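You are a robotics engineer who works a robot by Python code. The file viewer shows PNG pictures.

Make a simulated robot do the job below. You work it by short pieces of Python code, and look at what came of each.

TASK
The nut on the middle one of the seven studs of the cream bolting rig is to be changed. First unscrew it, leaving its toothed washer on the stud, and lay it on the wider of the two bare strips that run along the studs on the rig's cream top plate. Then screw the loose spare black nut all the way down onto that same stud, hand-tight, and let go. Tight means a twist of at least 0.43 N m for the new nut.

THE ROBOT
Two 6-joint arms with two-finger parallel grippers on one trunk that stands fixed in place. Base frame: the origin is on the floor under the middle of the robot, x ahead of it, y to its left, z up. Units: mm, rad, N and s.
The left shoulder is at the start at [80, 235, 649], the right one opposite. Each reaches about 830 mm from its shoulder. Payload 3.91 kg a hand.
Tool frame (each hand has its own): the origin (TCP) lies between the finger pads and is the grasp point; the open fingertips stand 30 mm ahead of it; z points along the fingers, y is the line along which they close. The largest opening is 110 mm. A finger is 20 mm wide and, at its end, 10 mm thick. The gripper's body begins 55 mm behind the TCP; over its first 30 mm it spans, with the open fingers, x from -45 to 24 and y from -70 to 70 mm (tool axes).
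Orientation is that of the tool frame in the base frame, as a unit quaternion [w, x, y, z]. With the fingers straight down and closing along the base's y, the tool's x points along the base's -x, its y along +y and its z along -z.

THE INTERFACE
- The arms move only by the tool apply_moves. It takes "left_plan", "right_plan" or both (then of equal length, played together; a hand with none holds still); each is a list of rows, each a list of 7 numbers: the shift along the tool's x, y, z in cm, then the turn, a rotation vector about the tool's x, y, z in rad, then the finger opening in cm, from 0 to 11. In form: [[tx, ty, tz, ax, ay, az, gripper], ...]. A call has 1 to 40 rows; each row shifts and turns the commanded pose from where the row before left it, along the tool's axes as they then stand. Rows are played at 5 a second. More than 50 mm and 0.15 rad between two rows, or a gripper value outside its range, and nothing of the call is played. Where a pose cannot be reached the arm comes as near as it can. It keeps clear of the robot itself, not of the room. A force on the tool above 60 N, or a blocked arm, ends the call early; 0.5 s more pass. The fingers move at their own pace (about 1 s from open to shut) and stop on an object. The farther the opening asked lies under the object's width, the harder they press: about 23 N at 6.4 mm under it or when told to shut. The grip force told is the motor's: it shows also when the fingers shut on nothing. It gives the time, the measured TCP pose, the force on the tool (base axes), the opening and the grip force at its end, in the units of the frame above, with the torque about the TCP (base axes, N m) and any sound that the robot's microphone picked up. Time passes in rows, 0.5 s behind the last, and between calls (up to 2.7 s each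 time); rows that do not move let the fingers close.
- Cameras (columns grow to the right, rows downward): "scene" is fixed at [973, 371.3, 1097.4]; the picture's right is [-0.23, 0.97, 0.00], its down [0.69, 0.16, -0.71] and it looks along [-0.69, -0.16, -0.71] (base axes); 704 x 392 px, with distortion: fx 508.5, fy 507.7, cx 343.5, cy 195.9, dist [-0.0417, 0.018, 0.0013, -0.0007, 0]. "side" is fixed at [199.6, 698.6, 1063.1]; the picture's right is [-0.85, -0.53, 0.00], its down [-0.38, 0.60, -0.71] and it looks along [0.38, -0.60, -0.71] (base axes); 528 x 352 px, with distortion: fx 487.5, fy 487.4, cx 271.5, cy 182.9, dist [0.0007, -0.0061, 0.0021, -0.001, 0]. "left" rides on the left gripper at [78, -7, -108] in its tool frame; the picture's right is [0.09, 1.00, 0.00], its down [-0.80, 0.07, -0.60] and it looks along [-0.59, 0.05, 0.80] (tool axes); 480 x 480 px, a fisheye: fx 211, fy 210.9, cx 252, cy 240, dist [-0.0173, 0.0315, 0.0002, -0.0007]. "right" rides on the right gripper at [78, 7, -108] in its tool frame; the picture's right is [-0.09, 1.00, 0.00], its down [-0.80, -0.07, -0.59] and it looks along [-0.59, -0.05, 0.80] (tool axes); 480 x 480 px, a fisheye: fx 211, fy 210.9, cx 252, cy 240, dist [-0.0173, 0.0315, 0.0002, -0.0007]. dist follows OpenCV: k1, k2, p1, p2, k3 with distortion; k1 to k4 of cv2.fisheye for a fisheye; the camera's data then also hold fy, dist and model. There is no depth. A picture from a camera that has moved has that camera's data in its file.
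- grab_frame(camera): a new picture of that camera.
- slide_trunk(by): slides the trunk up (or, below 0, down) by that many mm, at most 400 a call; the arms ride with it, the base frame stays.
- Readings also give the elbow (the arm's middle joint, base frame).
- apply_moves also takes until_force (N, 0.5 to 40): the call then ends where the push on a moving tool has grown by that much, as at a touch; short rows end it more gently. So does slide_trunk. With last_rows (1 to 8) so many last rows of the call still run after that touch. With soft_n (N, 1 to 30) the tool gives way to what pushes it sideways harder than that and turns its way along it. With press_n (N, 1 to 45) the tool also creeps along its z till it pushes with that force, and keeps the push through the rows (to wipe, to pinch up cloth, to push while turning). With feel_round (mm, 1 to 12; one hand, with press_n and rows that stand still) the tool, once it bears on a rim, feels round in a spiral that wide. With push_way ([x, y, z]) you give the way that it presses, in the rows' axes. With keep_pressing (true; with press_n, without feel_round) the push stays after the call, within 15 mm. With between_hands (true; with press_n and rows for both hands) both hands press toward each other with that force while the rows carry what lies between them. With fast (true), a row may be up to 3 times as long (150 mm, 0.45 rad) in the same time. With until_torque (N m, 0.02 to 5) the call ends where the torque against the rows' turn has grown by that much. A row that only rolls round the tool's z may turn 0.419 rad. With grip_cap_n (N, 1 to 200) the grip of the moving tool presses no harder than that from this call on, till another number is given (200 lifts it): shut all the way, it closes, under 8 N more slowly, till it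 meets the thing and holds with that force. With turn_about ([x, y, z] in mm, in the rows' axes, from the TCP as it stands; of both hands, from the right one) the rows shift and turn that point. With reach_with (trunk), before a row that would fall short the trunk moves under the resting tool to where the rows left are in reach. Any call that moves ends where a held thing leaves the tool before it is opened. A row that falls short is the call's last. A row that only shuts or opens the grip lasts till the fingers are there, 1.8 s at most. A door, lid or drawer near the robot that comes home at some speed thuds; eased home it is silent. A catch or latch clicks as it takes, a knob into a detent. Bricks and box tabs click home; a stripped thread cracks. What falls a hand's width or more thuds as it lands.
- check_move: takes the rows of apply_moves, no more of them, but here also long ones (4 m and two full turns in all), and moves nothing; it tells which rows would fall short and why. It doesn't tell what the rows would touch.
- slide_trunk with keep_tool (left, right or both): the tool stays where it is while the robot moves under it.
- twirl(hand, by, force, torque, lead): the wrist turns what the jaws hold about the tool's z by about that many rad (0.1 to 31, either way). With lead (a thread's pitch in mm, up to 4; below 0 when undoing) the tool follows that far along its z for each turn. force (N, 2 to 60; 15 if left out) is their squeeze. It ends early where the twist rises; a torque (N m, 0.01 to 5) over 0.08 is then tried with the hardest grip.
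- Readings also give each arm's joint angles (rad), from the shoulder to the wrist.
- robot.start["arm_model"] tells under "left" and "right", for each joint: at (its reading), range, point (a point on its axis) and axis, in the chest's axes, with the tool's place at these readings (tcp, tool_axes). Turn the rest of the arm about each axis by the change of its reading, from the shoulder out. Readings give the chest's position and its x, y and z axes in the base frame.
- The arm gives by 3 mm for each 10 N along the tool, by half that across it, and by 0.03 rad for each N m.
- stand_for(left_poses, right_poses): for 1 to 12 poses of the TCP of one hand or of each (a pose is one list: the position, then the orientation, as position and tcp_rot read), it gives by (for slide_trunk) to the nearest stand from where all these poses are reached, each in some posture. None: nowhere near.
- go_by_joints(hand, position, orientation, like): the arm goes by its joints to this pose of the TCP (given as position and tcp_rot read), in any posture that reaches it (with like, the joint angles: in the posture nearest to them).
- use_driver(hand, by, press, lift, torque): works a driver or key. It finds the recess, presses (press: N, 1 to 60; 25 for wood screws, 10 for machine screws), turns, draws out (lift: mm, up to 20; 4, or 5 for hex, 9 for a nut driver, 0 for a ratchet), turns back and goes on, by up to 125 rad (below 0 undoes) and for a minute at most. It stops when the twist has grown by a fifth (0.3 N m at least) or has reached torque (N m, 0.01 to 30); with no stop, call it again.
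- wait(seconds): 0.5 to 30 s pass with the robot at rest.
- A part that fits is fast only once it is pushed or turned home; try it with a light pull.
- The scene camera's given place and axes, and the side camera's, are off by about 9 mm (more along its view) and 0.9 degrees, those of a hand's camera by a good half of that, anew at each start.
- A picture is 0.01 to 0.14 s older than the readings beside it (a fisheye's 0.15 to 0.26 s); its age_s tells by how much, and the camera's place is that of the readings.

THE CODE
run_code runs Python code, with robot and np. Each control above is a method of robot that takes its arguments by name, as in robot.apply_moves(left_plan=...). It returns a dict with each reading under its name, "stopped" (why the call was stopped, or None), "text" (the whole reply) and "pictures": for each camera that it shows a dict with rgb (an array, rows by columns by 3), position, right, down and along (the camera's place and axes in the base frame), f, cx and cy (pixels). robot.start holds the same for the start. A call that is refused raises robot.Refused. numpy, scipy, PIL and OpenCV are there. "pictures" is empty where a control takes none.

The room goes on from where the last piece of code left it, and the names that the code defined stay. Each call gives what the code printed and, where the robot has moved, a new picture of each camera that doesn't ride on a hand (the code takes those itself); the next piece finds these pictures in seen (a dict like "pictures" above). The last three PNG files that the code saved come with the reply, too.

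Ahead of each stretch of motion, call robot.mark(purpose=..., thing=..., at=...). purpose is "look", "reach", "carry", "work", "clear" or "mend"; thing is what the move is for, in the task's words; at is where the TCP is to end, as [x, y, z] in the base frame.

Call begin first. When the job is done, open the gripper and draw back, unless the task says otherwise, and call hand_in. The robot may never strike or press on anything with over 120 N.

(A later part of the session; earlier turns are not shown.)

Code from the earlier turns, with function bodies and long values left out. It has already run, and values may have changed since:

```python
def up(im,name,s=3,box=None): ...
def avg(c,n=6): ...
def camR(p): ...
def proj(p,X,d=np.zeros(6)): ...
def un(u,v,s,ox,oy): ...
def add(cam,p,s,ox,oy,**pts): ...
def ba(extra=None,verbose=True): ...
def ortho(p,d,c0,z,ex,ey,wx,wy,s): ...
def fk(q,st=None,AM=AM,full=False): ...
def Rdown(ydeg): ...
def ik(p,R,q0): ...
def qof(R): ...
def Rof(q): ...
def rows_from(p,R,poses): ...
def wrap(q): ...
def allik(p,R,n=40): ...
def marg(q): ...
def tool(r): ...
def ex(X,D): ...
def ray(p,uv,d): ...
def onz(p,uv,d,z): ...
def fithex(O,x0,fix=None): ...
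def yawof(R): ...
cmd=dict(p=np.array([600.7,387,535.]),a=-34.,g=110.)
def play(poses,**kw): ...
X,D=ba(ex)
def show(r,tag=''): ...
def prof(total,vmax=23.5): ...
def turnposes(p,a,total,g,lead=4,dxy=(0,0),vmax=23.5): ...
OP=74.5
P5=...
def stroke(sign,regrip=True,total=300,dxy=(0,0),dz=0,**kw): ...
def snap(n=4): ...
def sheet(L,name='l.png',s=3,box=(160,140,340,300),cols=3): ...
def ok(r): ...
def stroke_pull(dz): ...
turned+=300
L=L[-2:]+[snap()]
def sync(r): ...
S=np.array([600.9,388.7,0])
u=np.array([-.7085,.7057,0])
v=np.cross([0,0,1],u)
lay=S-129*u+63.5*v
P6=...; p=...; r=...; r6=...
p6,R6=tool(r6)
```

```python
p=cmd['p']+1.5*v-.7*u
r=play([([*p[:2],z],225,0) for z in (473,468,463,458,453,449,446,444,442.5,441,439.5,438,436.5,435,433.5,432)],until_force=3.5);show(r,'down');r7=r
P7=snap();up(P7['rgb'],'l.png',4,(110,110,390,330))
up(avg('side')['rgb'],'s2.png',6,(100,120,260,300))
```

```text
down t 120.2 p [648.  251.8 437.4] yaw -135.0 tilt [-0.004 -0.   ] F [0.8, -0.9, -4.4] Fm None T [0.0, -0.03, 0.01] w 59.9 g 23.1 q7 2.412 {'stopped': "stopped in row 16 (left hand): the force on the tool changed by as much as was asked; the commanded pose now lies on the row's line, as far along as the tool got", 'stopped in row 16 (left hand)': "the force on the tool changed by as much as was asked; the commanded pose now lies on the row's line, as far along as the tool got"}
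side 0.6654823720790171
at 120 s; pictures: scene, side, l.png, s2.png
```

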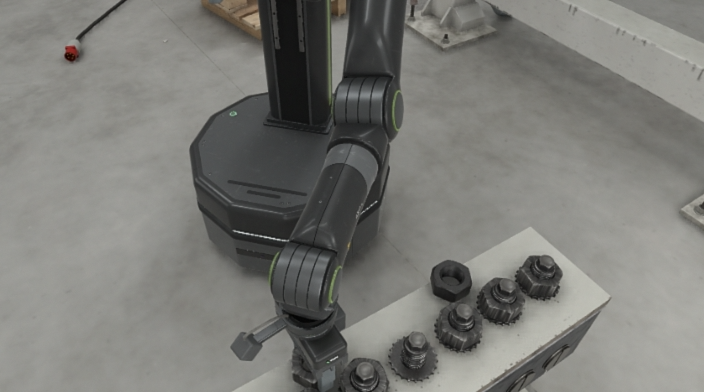

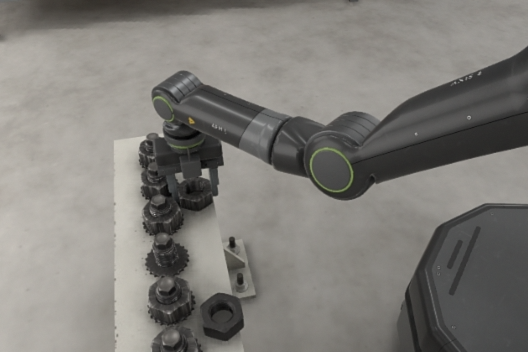

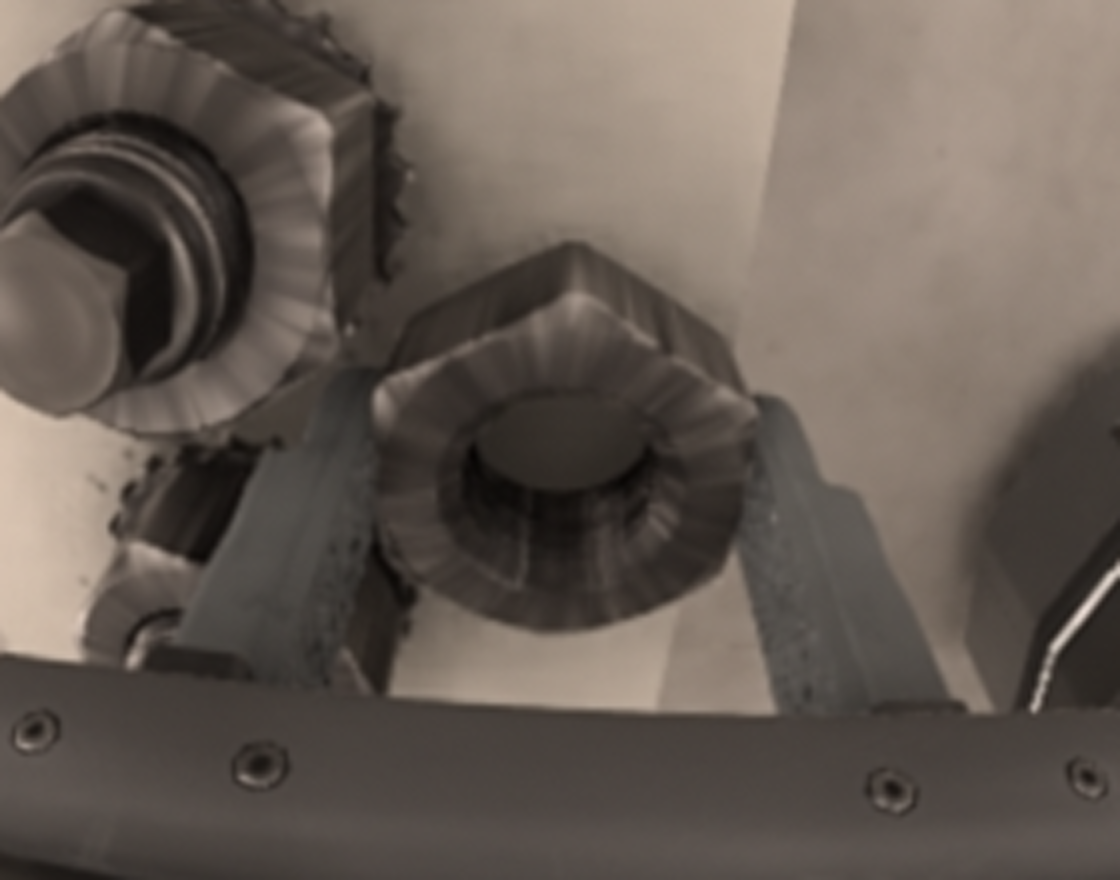

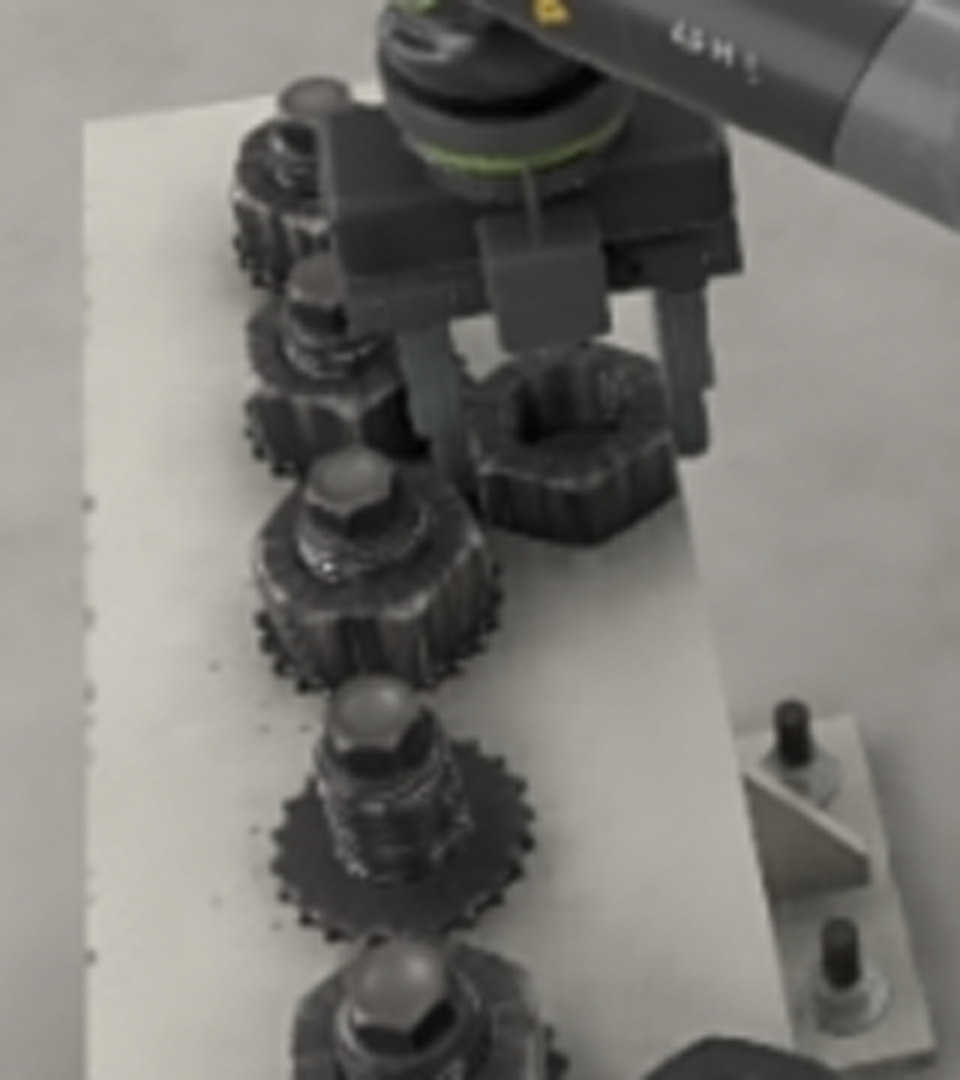

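```python
cmd['p']=np.array([647.5,251.6,437.2]);p=cmd['p'].copy()
robot.mark(purpose='clear',thing='old nut on the wider strip',at=[647.5,251.6,480])
pd=p-[0,0,1.3]
r=play([(pd,225,0),(pd,225,0),(pd,225,67)]+[([*p[:2],z],225,67) for z in (440,449,461,474,484)]);show(r,'released')
N=np.array([456.3,430.3,0])
robot.mark(purpose='reach',thing='loose spare black nut',at=[456.3,430.3,436])
p=cmd['p'].copy();ps=[];n=14
for i in range(1,n+1):
    t=i/n;s=t*t*(3-2*t)
    xy=p[:2]*(1-s)+N[:2]*s+v[:2]*12*np.sin(np.pi*t)
    ps.append(([*xy,484+24*np.sin(np.pi*t)**.7 if i<n else 484],225,70))
ps+=[([*N[:2],z],225,70) for z in (477,472,470)]
r=play(ps);show(r,'over spare');r8=r
P8=snap(6);sheet([P8],s=4,box=(110,110,390,330))
up(avg('side')['rgb'],'s2.png',6,(100,120,260,300))
```

```text
released t 122.6 p [647.8 251.5 483.9] yaw -135.0 tilt [-0.003 -0.001] F [-0.9, 0.4, 0.5] Fm None T [0.0, 0.0, 0.05] w 66.7 g 0.0 q7 2.433 {}
over spare t 126.4 p [455.5 430.4 468.4] yaw -135.0 tilt [-0.004 -0.   ] F [-0.9, -0.8, 0.5] Fm None T [-0.01, 0.0, -0.03] w 69.7 g 0.1 q7 2.44 {}
side 0.6650796344614388
at 126 s; pictures: scene, side, l.png, s2.png
```

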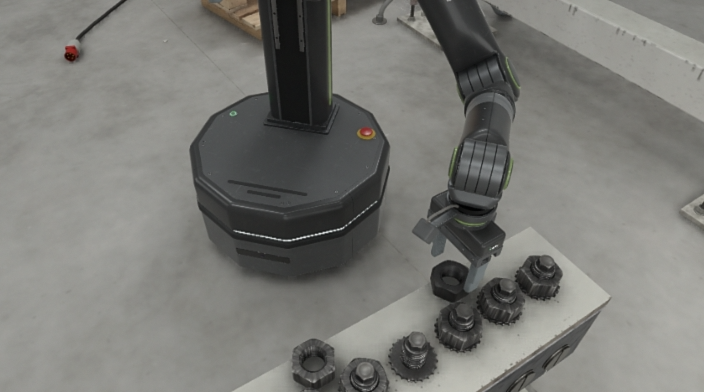

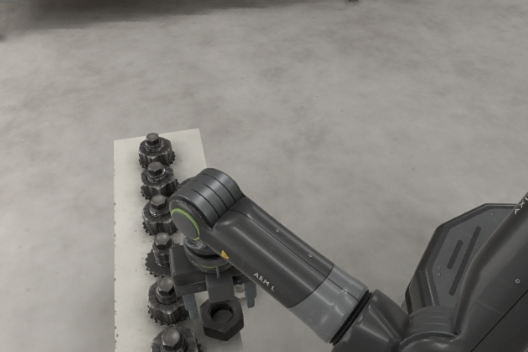

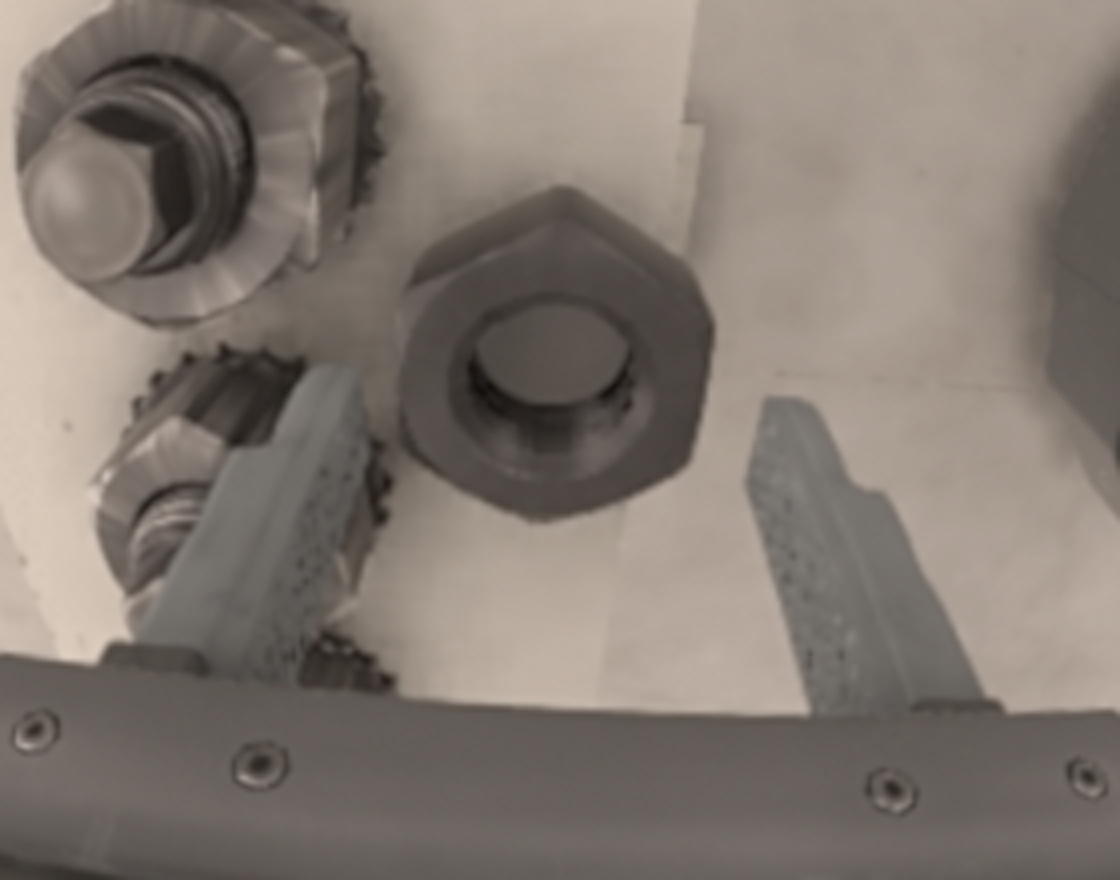

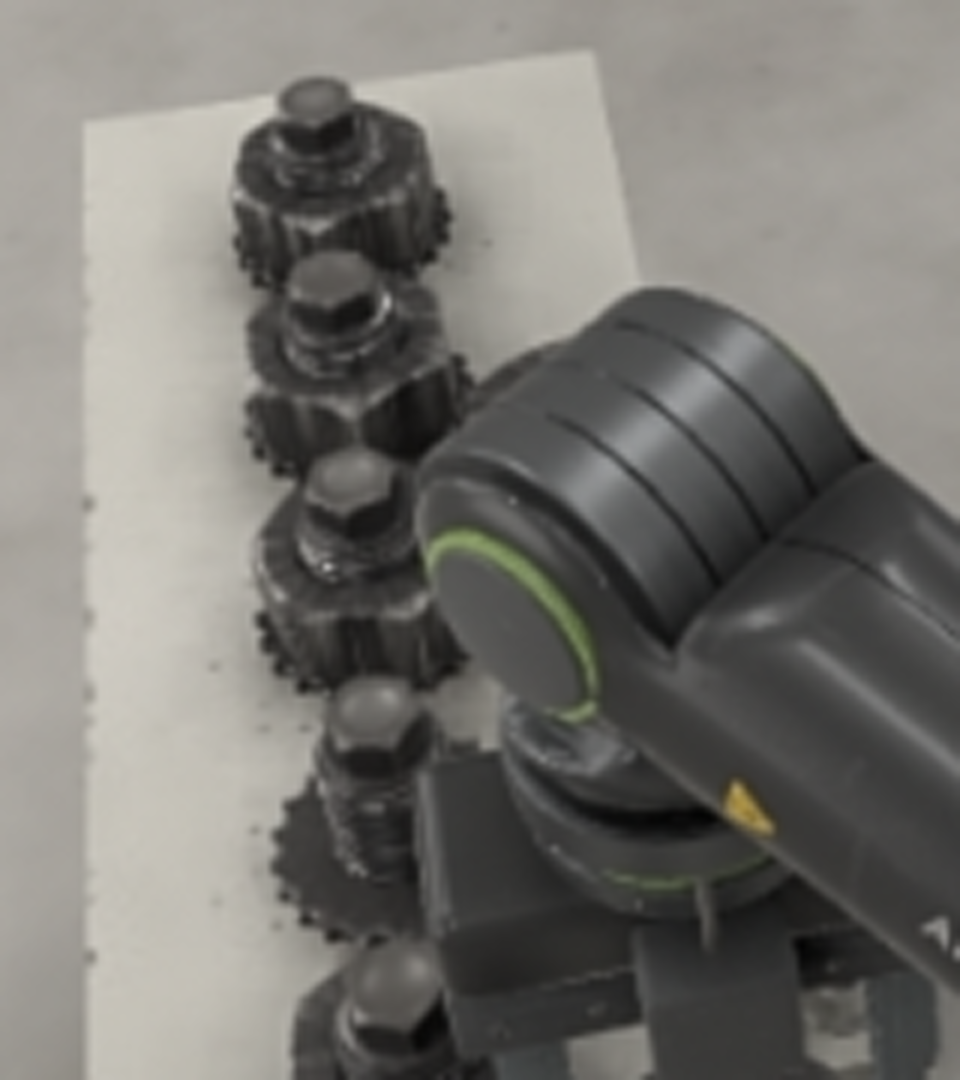

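```python
for nm,Pp,rr,pts in [('old',P7,r7,[(577,293),(758,416),(724,568),(546,633),(379,543),(374,390)]),('new',P8,r8,[(558,218),(716,322),(692,466),(541,522),(401,446),(403,298)])]:
    pt,Rt=tool(rr)
    O=[('left',Pp,un(*q,4,110,110)) for q in pts]
    for rad in (33.6,34.2,34.64):
        x,e=fithex(O,[pt[0],pt[1],425,34,15],{3:rad});print(nm,x,round(e,2),Rt.T@(x[:3]-pt))
```

```text
old [648.128 250.077 425.673  33.6    15.004] 1.42 [ 1.344  1.087 11.727]
old [647.085 250.965 423.66   34.2    15.004] 1.42 [-0.016  1.191 13.744]
old [646.32  251.616 422.184  34.64   15.004] 1.42 [-1.012  1.267 15.223]
new [457.72  428.948 424.554  33.6    15.438] 0.83 [ 2.725 -0.692 43.836]
new [456.711 429.833 421.964  34.2    15.438] 0.83 [ 1.392 -0.613 46.43 ]
new [455.971 430.483 420.065  34.64   15.438] 0.83 [ 0.415 -0.555 48.332]
at 126 s; pictures: none, as the robot has not moved
```

```python
p8,R8=tool(r8);cmd['p']=np.array([455.8,430.4,469.0])
p=cmd['p']+R8@np.array([1.4,-1.7,0])
r=play([([*p[:2],z],225.3,70) for z in (465,456,447,440,437,436,436)]+[([*p[:2],436],225.3,0)]*3);show(r,'grip spare');r9=r
P9=snap(6);sheet([P7,P9],s=4,box=(180,150,320,290))
```

```text
grip spare t 129.3 p [457.7 429.8 435.3] yaw -134.4 tilt [-0.001 -0.002] F [0.8, 0.5, 1.2] Fm [0.0, 0.0, -0.12] T [0.03, -0.09, 0.05] w 60.0 g 23.1 q7 2.396 {}
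at 129 s; pictures: scene, side, l.png
```

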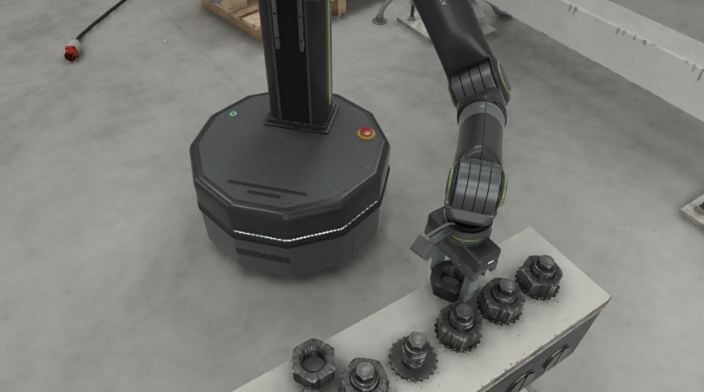

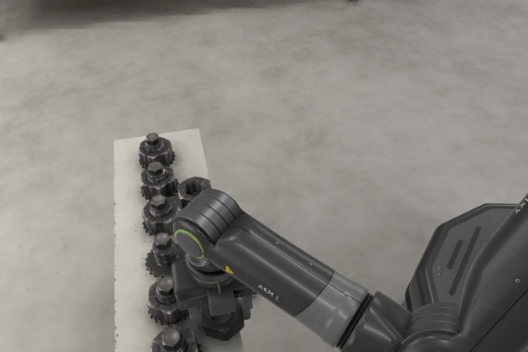

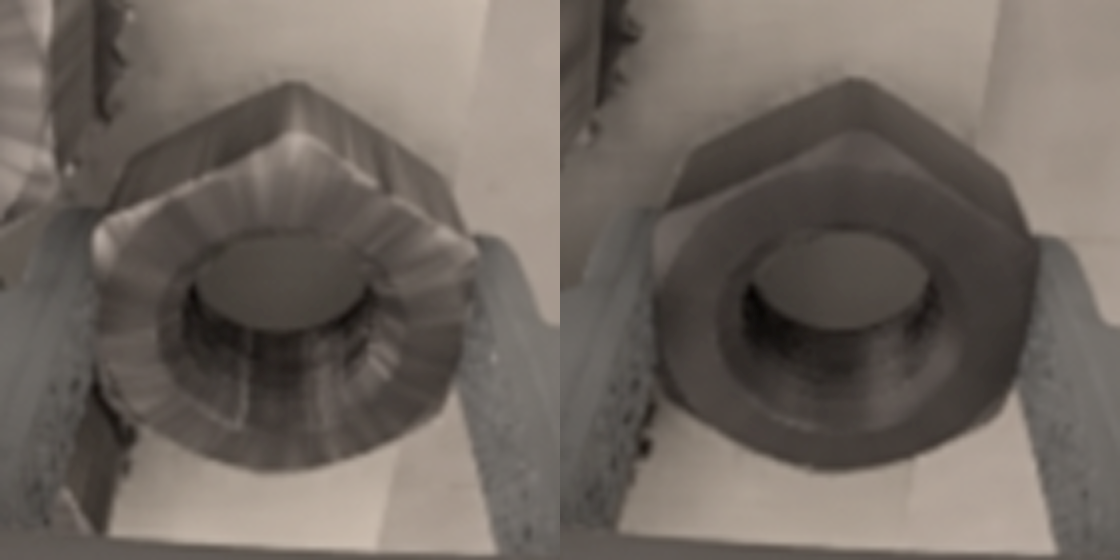

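```python
S=np.array([601.0,388.8,0])
robot.mark(purpose='carry',thing='spare black nut, onto the middle stud',at=[601.0,388.8,480])
cmd['p']=np.array([457.9,430.2,435.6]);p=cmd['p'].copy()
ps=[([*p[:2],z],225.3,0) for z in (439,447,459,472,484)]
n=11
for i in range(1,n+1):
    t=i/n;s=t*t*(3-2*t)
    xy=p[:2]*(1-s)+S[:2]*s+v[:2]*14*np.sin(np.pi*s)
    z=np.interp(t,[0,.1,.2,.35,.6,.85,1],[484,496,505,513,516,513,507])
    ps.append(([*xy,z],225.3+(247.5-225.3)*s,0))
ps+=[([*S[:2],504],247.5,0)]
r=play(ps);show(r,'over stud');r10=r
P10=snap(6);sheet([L[-1],P10],s=4,box=(170,130,330,300))
up(avg('scene')['rgb'],'s.png',8,(350,280,480,392));up(avg('side')['rgb'],'s2.png',8,(110,180,230,300))
```

```text
over stud t 133.2 p [602.1 388.9 505.3] yaw -112.4 tilt [ 0.004 -0.001] F [-0.5, 0.0, -4.5] Fm None T [-0.02, 0.0, -0.01] w 60.0 g 23.0 q7 2.719 {}
scene 0.6639453841371373
side 0.664679599856488
at 133 s; pictures: scene, side, l.png, s.png, s2.png
```

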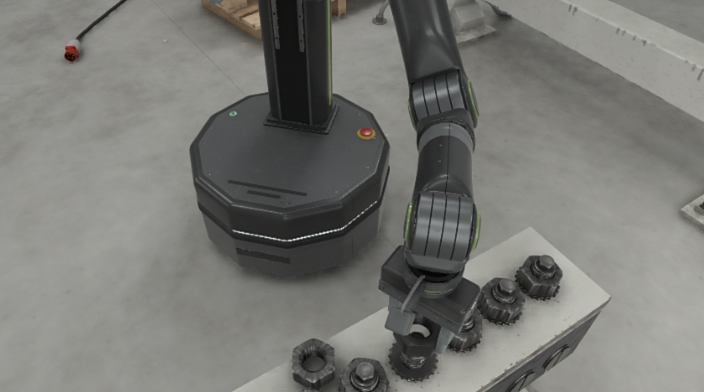

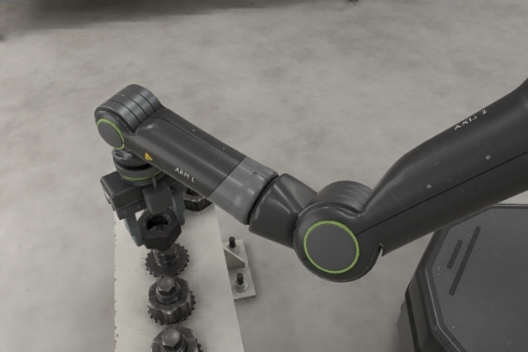

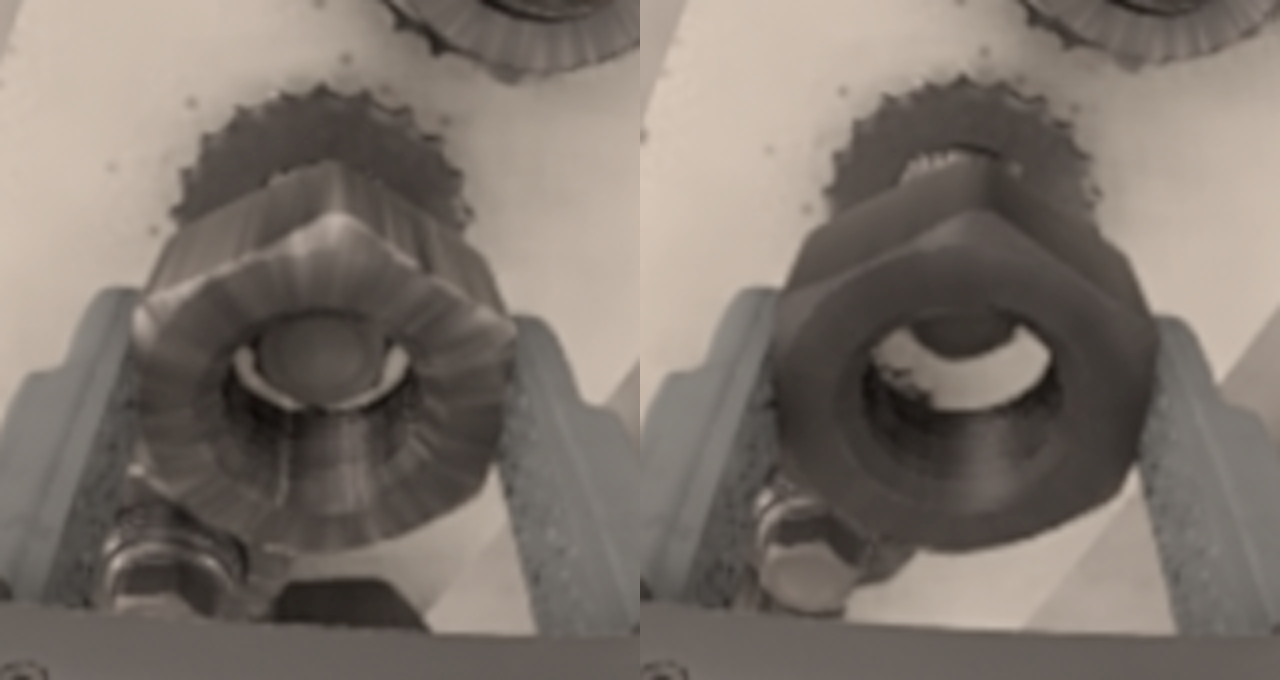

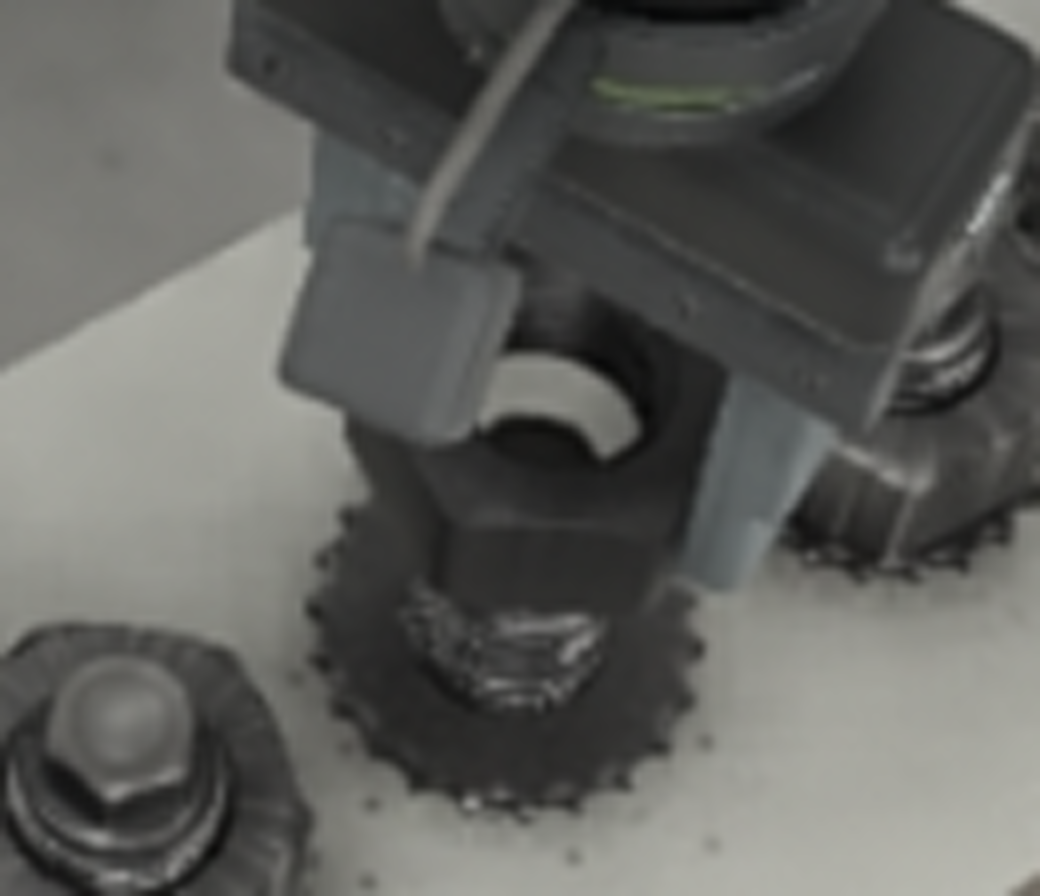

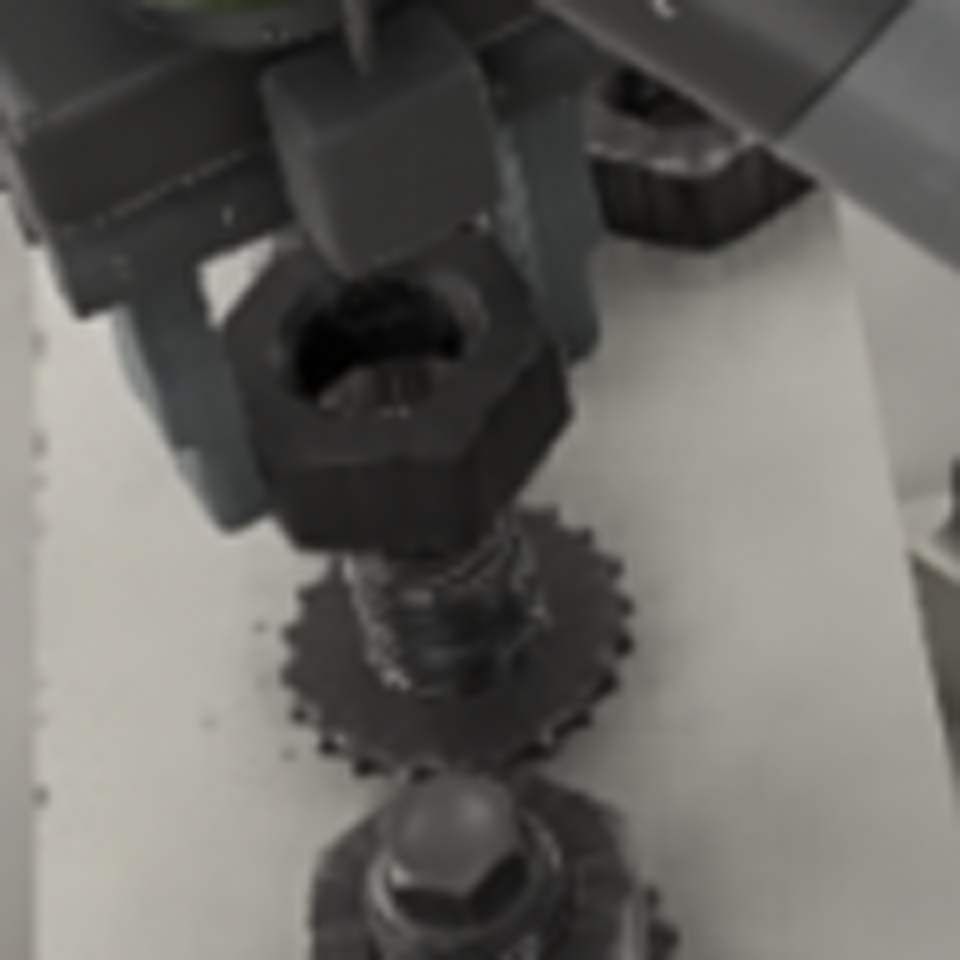

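```python
cmd['p']=np.array([601.4,388.8,504.7])
r=play([([*S[:2],z],247.5,0) for z in (501,497,493,490,488,486.5,485,483.5,482,480.5,479,477.5,476,474.5)],until_force=8);show(r,'on stud');r11=r
P11=snap(6);sheet([L[-2],P11],s=4,box=(170,130,330,300))
```

```text
on stud t 136.2 p [600.1 389.4 482.7] yaw -112.4 tilt [ 0.006 -0.001] F [-1.2, -2.1, -1.9] Fm None T [-0.08, 0.02, 0.01] w 59.8 g 22.9 q7 2.702 {'stopped': "stopped in row 13 (left hand): the force on the tool changed by as much as was asked; the commanded pose now lies on the row's line, as far along as the tool got", 'stopped in row 13 (left hand)': "the force on the tool changed by as much as was asked; the commanded pose now lies on the row's line, as far along as the tool got"}
at 136 s; pictures: scene, side, l.png
```

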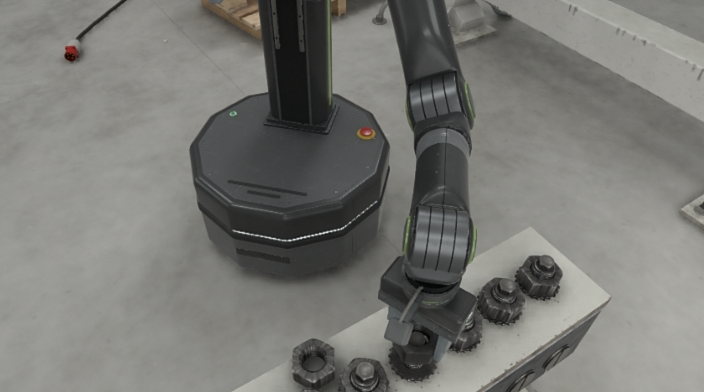

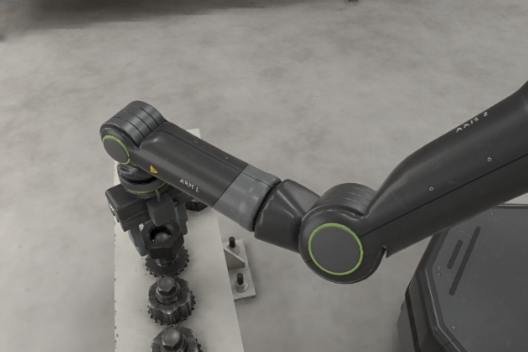

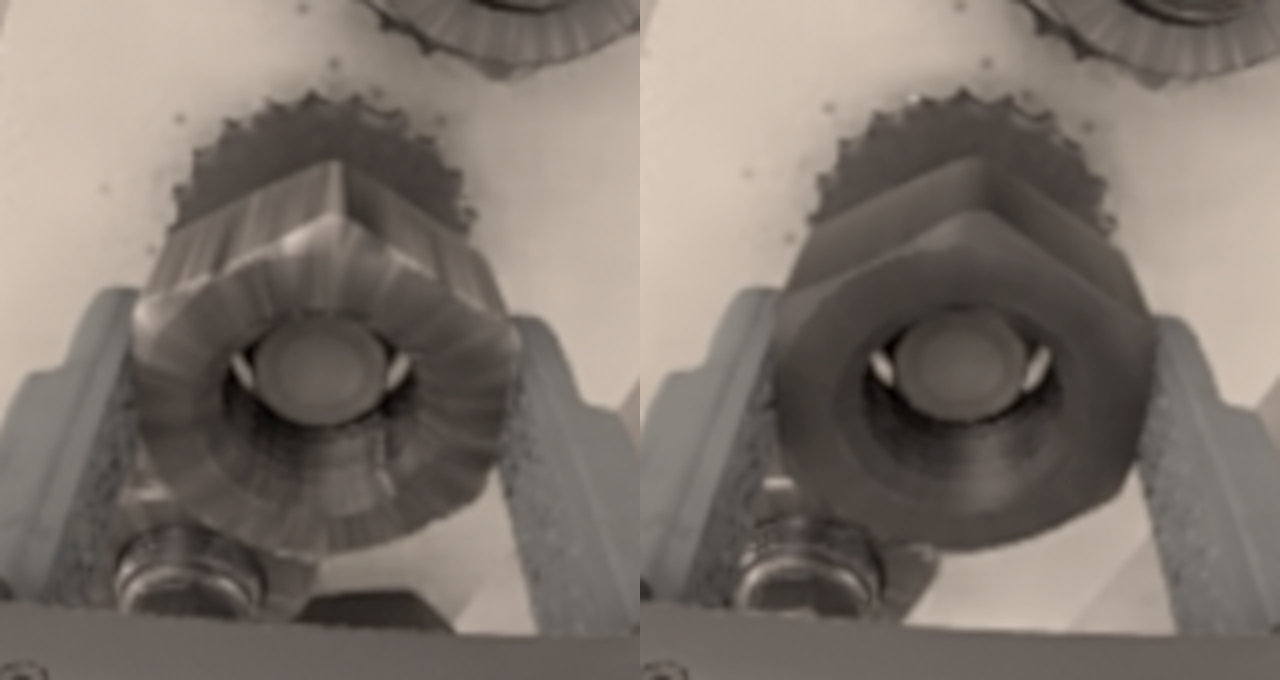

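```python
robot.mark(purpose='work',thing='spare black nut: screw it down on the middle stud',at=[601.0,388.8,440])
cmd['p']=np.array([601.0,388.8,482.3])
p=cmd['p']+[-.15,-.25,-1.6]
r=play([(p,247.5,0)]+turnposes(p,247.5,-300,0,vmax=17),until_torque=.35);show(r,'start');down=300
M=[P11,snap()];sheet(M,s=4,box=(170,130,330,300))
up(avg('scene')['rgb'],'s.png',8,(350,280,480,392))
```

```text
start t 140.6 p [600.3 388.7 480.4] yaw -52.7 tilt [0.002 0.001] F [0.0, 2.9, 1.1] Fm None T [0.13, -0.18, 0.09] w 59.8 g 23.3 q7 -2.541 {}
scene 0.6637063320986745
at 141 s; pictures: scene, side, l.png, s.png
```

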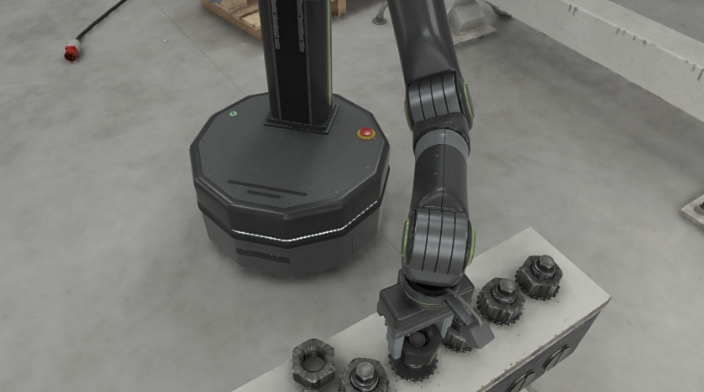

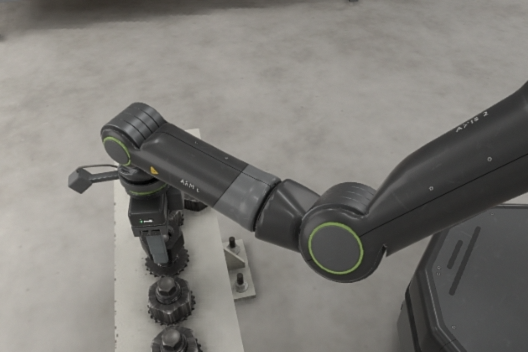

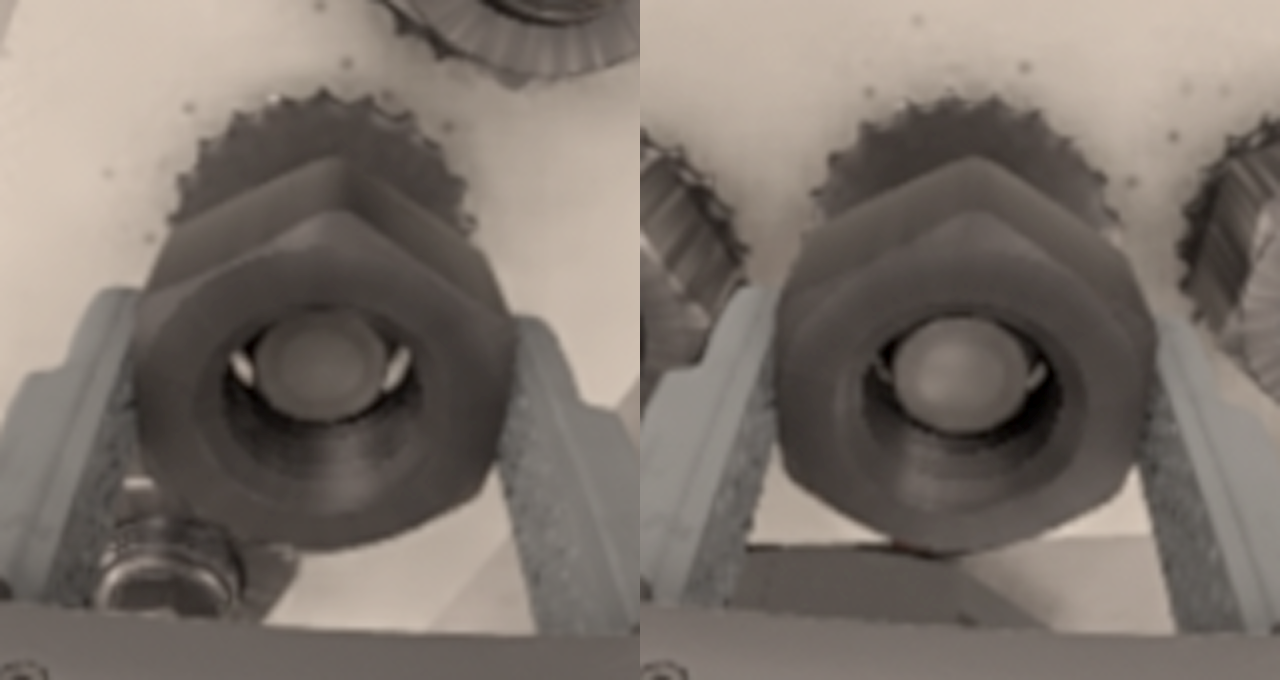

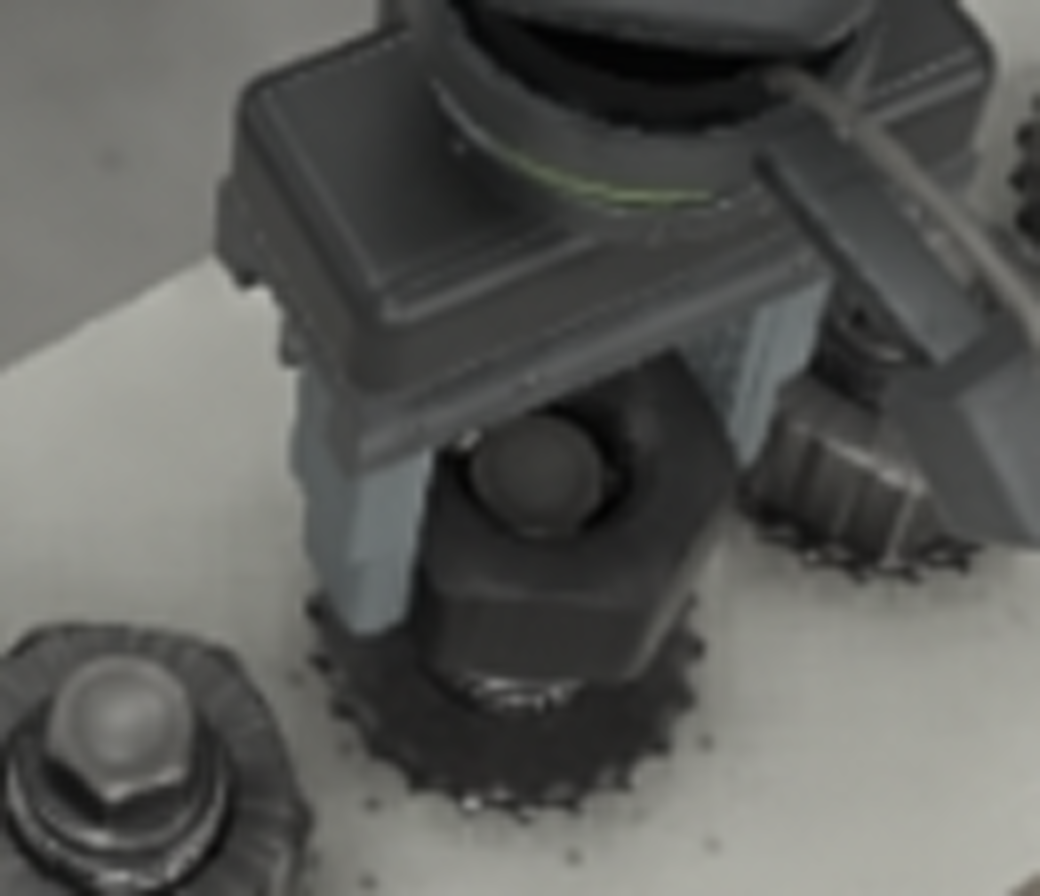

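```python
def regrip(back,dz=0,dxy=(0,0)):
    p,a=cmd['p'].copy(),cmd['a']
    ps=[(p,a,OP)]+turnposes(p,a,back,OP,lead=dz*360/back,dxy=dxy)
    ps+=[(ps[-1][0],ps[-1][1],0)]
    return play(ps)
cmd['p']=np.array([600.7,388.6,479.5])
M=[]
for i in range(2):
    r=regrip(300,dxy=(.15,.1));show(r,'regrip')
    if not ok(r): break
    r=stroke(-1,regrip=False,until_torque=.35);down+=300;show(r,down);M.append(snap())
    if not ok(r): break
sheet(M,s=4,box=(170,130,330,300));print(cmd)
```

```text
regrip t 146.0 p [600.  389.1 476.9] yaw -112.6 tilt [-0.001 -0.004] F [0.7, 1.8, 0.4] Fm None T [0.01, -0.02, -0.02] w 59.8 g 23.2 q7 2.691 {}
600 t 149.2 p [601.4 390.2 473.6] yaw -52.7 tilt [ 0.001 -0.002] F [-0.5, 1.6, 1.1] Fm None T [0.06, -0.07, 0.04] w 59.8 g 23.1 q7 -2.546 {}
regrip t 154.1 p [601.  389.7 473.3] yaw -112.4 tilt [0.002 0.002] F [-0.6, 2.4, 0.6] Fm None T [0.06, 0.0, -0.05] w 59.6 g 22.8 q7 2.695 {}
900 t 157.3 p [600.7 389.6 470.2] yaw -52.6 tilt [-0.003  0.003] F [-0.1, 3.4, 2.2] Fm None T [-0.02, 0.04, 0.12] w 59.6 g 23.5 q7 -2.55 {}
{'p': array([601.   , 388.8  , 472.833]), 'a': np.float64(-52.5), 'g': 0}
at 157 s; pictures: scene, side, l.png
```

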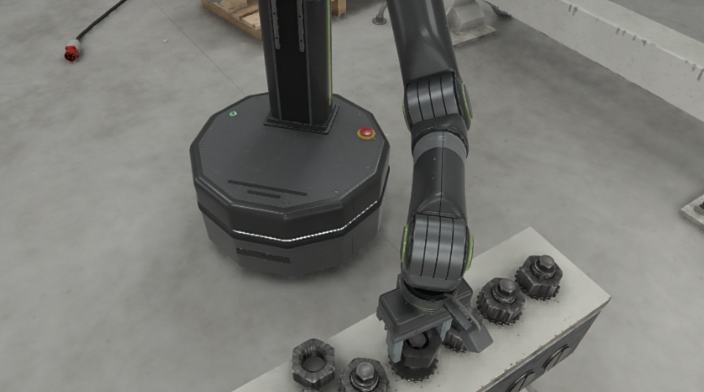

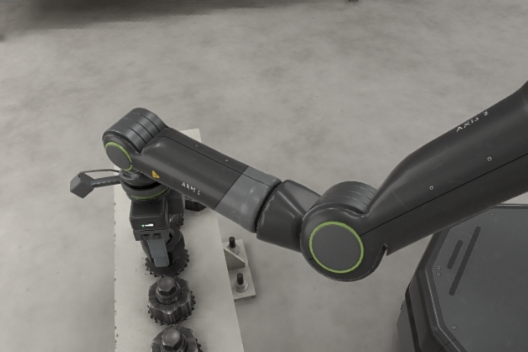

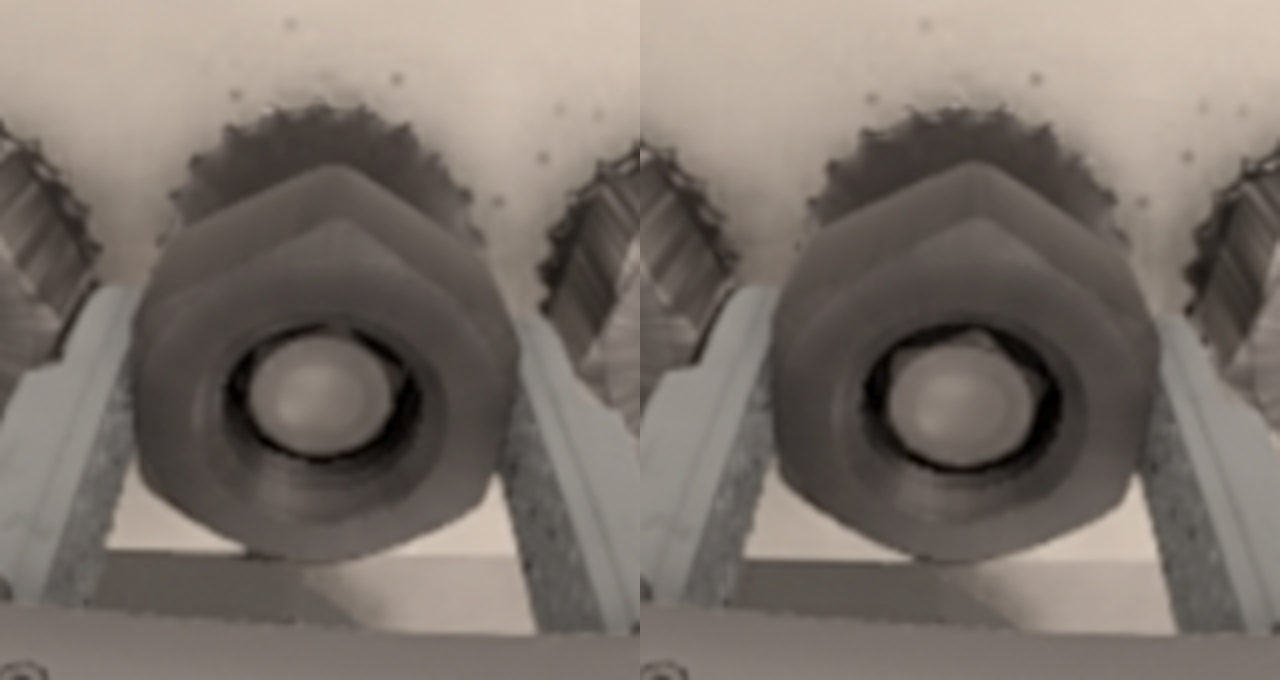

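```python
M=[]
for i in range(6):
    zt=482.3-down*4/360-1.0
    dz=float(np.clip(.6*(zt-r['left_position'][2]),-1.2,1.2))
    r=stroke(-1,dz=dz,dxy=(0,.3) if i==0 else (0,0));down+=300;show(r,down);M.append(snap())
    if not ok(r) or r['left_wrist_torque'][2]>.2: break
sheet(M);print(cmd)
```

```text
1200 t 164.9 p [601.9 389.6 467.4] yaw -52.4 tilt [0.002 0.001] F [0.9, 2.2, 1.0] Fm None T [0.13, -0.02, 0.07] w 59.6 g 22.8 q7 -2.548 {}
1500 t 172.5 p [601.6 389.5 463.1] yaw -52.6 tilt [ 0.003 -0.001] F [0.1, 3.3, 1.6] Fm None T [0.01, 0.03, 0.11] w 59.6 g 23.4 q7 -2.555 {}
1800 t 180.1 p [600.4 389.3 460.2] yaw -52.6 tilt [-0.001  0.002] F [-1.0, 2.2, 1.1] Fm None T [0.08, -0.17, 0.06] w 59.6 g 22.8 q7 -2.553 {}
2100 t 187.5 p [601.4 389.1 457.4] yaw -52.6 tilt [0.002 0.001] F [1.0, 1.7, 0.7] Fm None T [0.15, 0.14, 0.08] w 59.6 g 22.5 q7 -2.555 {}
2400 t 195.3 p [601.3 389.4 454.3] yaw -52.6 tilt [0.002 0.001] F [-0.4, 1.1, 3.4] Fm None T [0.02, 0.05, 0.06] w 59.6 g 23.2 q7 -2.56 {}
2700 t 202.9 p [599.3 389.6 449.8] yaw -52.4 tilt [0.004 0.001] F [0.3, 2.3, -0.3] Fm None T [-0.02, 0.09, 0.08] w 59.6 g 22.9 q7 -2.559 {}
{'p': array([601.   , 389.1  , 455.953]), 'a': np.float64(-52.5), 'g': 0}
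at 203 s; pictures: scene, side, l.png
```

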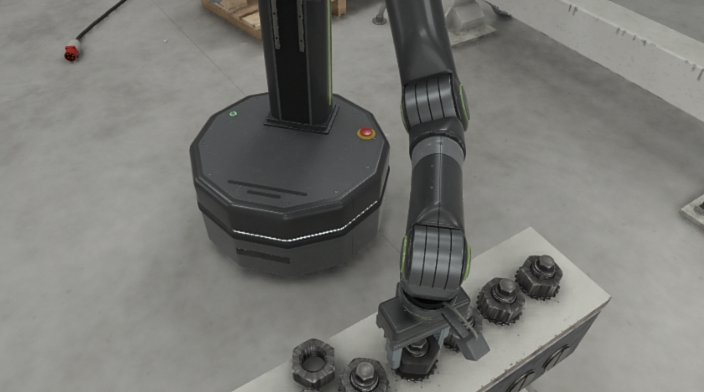

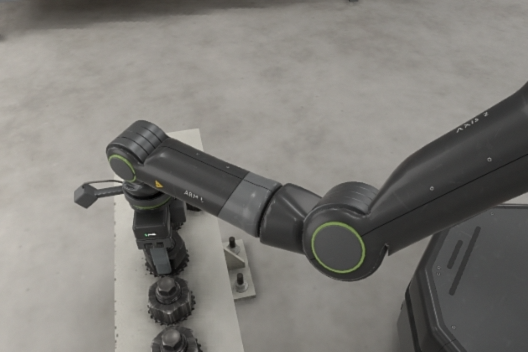

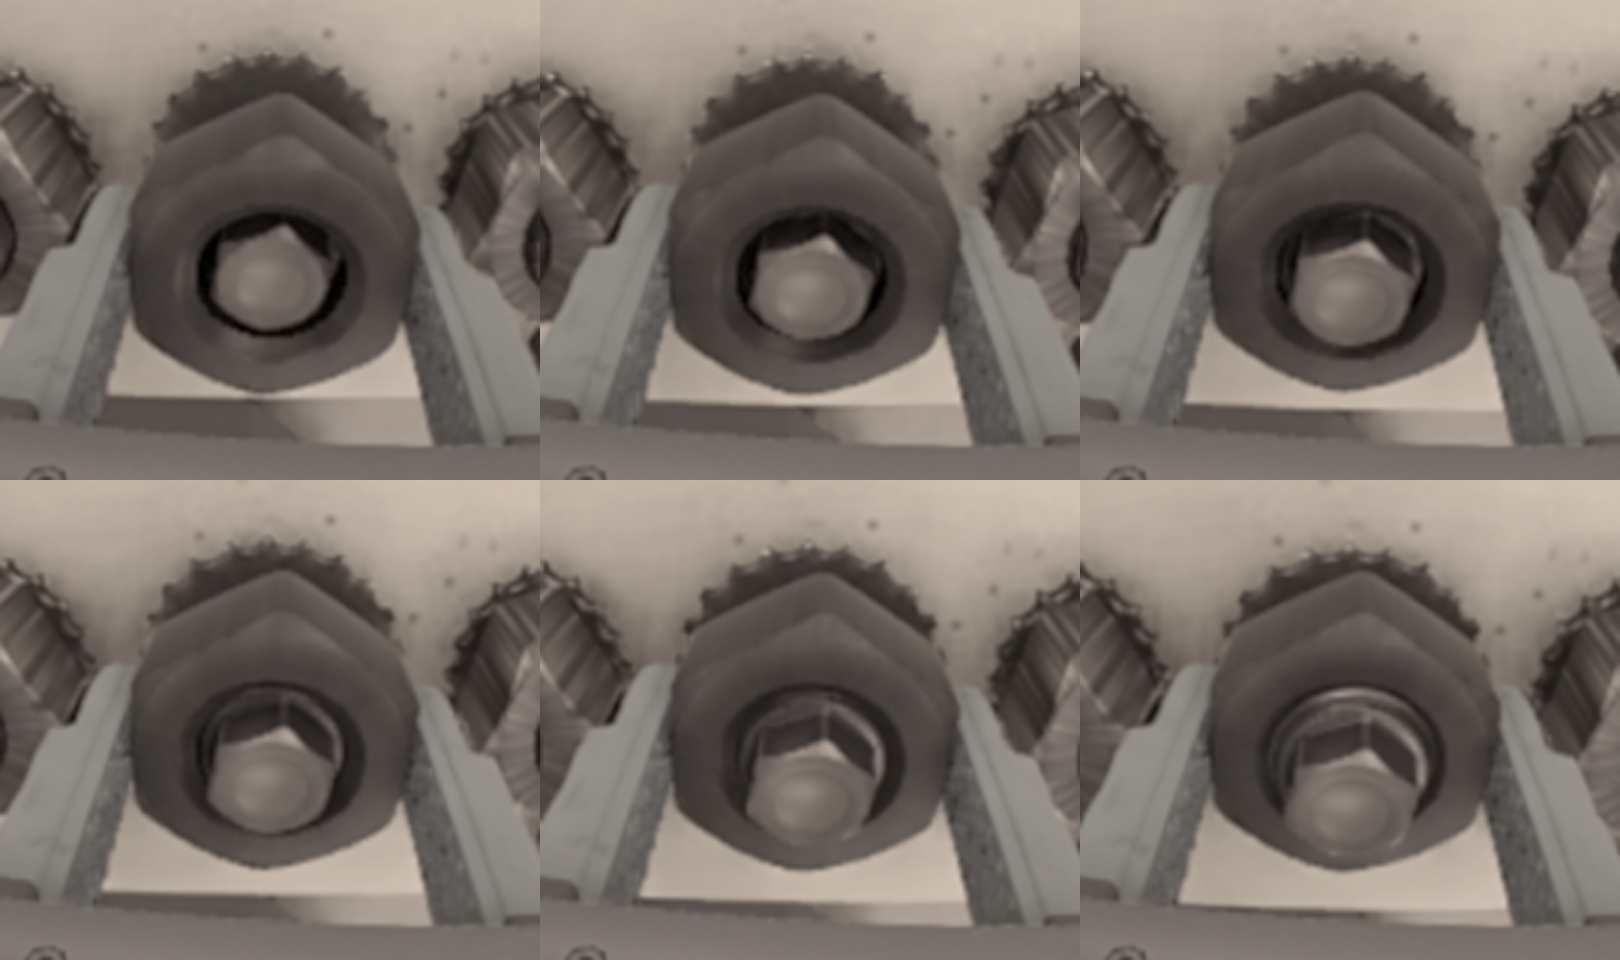

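```python
M=[]
for i in range(2):
    zt=482.3-down*4/360-.5
    dz=float(np.clip(.6*(zt-r['left_position'][2]),-1.2,1.2))
    r=regrip(300,dz=dz);show(r,'regrip')
    if not ok(r): break
    r=stroke(-1,regrip=False,until_torque=.3);down+=300;show(r,down);M.append(snap())
    if not ok(r): break
sheet([P5,M[-1]],s=5,box=(180,150,320,290));print(cmd)
up(avg('scene')['rgb'],'s.png',8,(350,290,500,392))
```

```text
regrip t 207.8 p [601.5 387.7 452.3] yaw -112.4 tilt [0.    0.002] F [-0.5, 1.0, 0.8] Fm None T [0.13, -0.06, -0.06] w 59.9 g 23.2 q7 2.677 {}
3000 t 211.1 p [601.2 389.5 448.8] yaw -52.6 tilt [0.003 0.003] F [0.8, 1.4, 2.0] Fm None T [-0.04, 0.17, 0.03] w 59.9 g 22.9 q7 -2.564 {}
regrip t 216.6 p [601.3 389.1 448.3] yaw -112.5 tilt [-0.002 -0.002] F [0.1, -0.7, 1.8] Fm None T [-0.03, -0.02, 0.02] w 59.9 g 23.4 q7 2.67 {}
3300 t 219.8 p [601.  388.6 444.6] yaw -52.6 tilt [-0.001 -0.003] F [-0.4, -1.4, 3.8] Fm None T [-0.01, -0.13, 0.07] w 59.9 g 23.3 q7 -2.571 {}
{'p': array([601.   , 389.1  , 450.287]), 'a': np.float64(-52.5), 'g': 0}
scene 0.6626118280767884
at 220 s; pictures: scene, side, l.png, s.png
```

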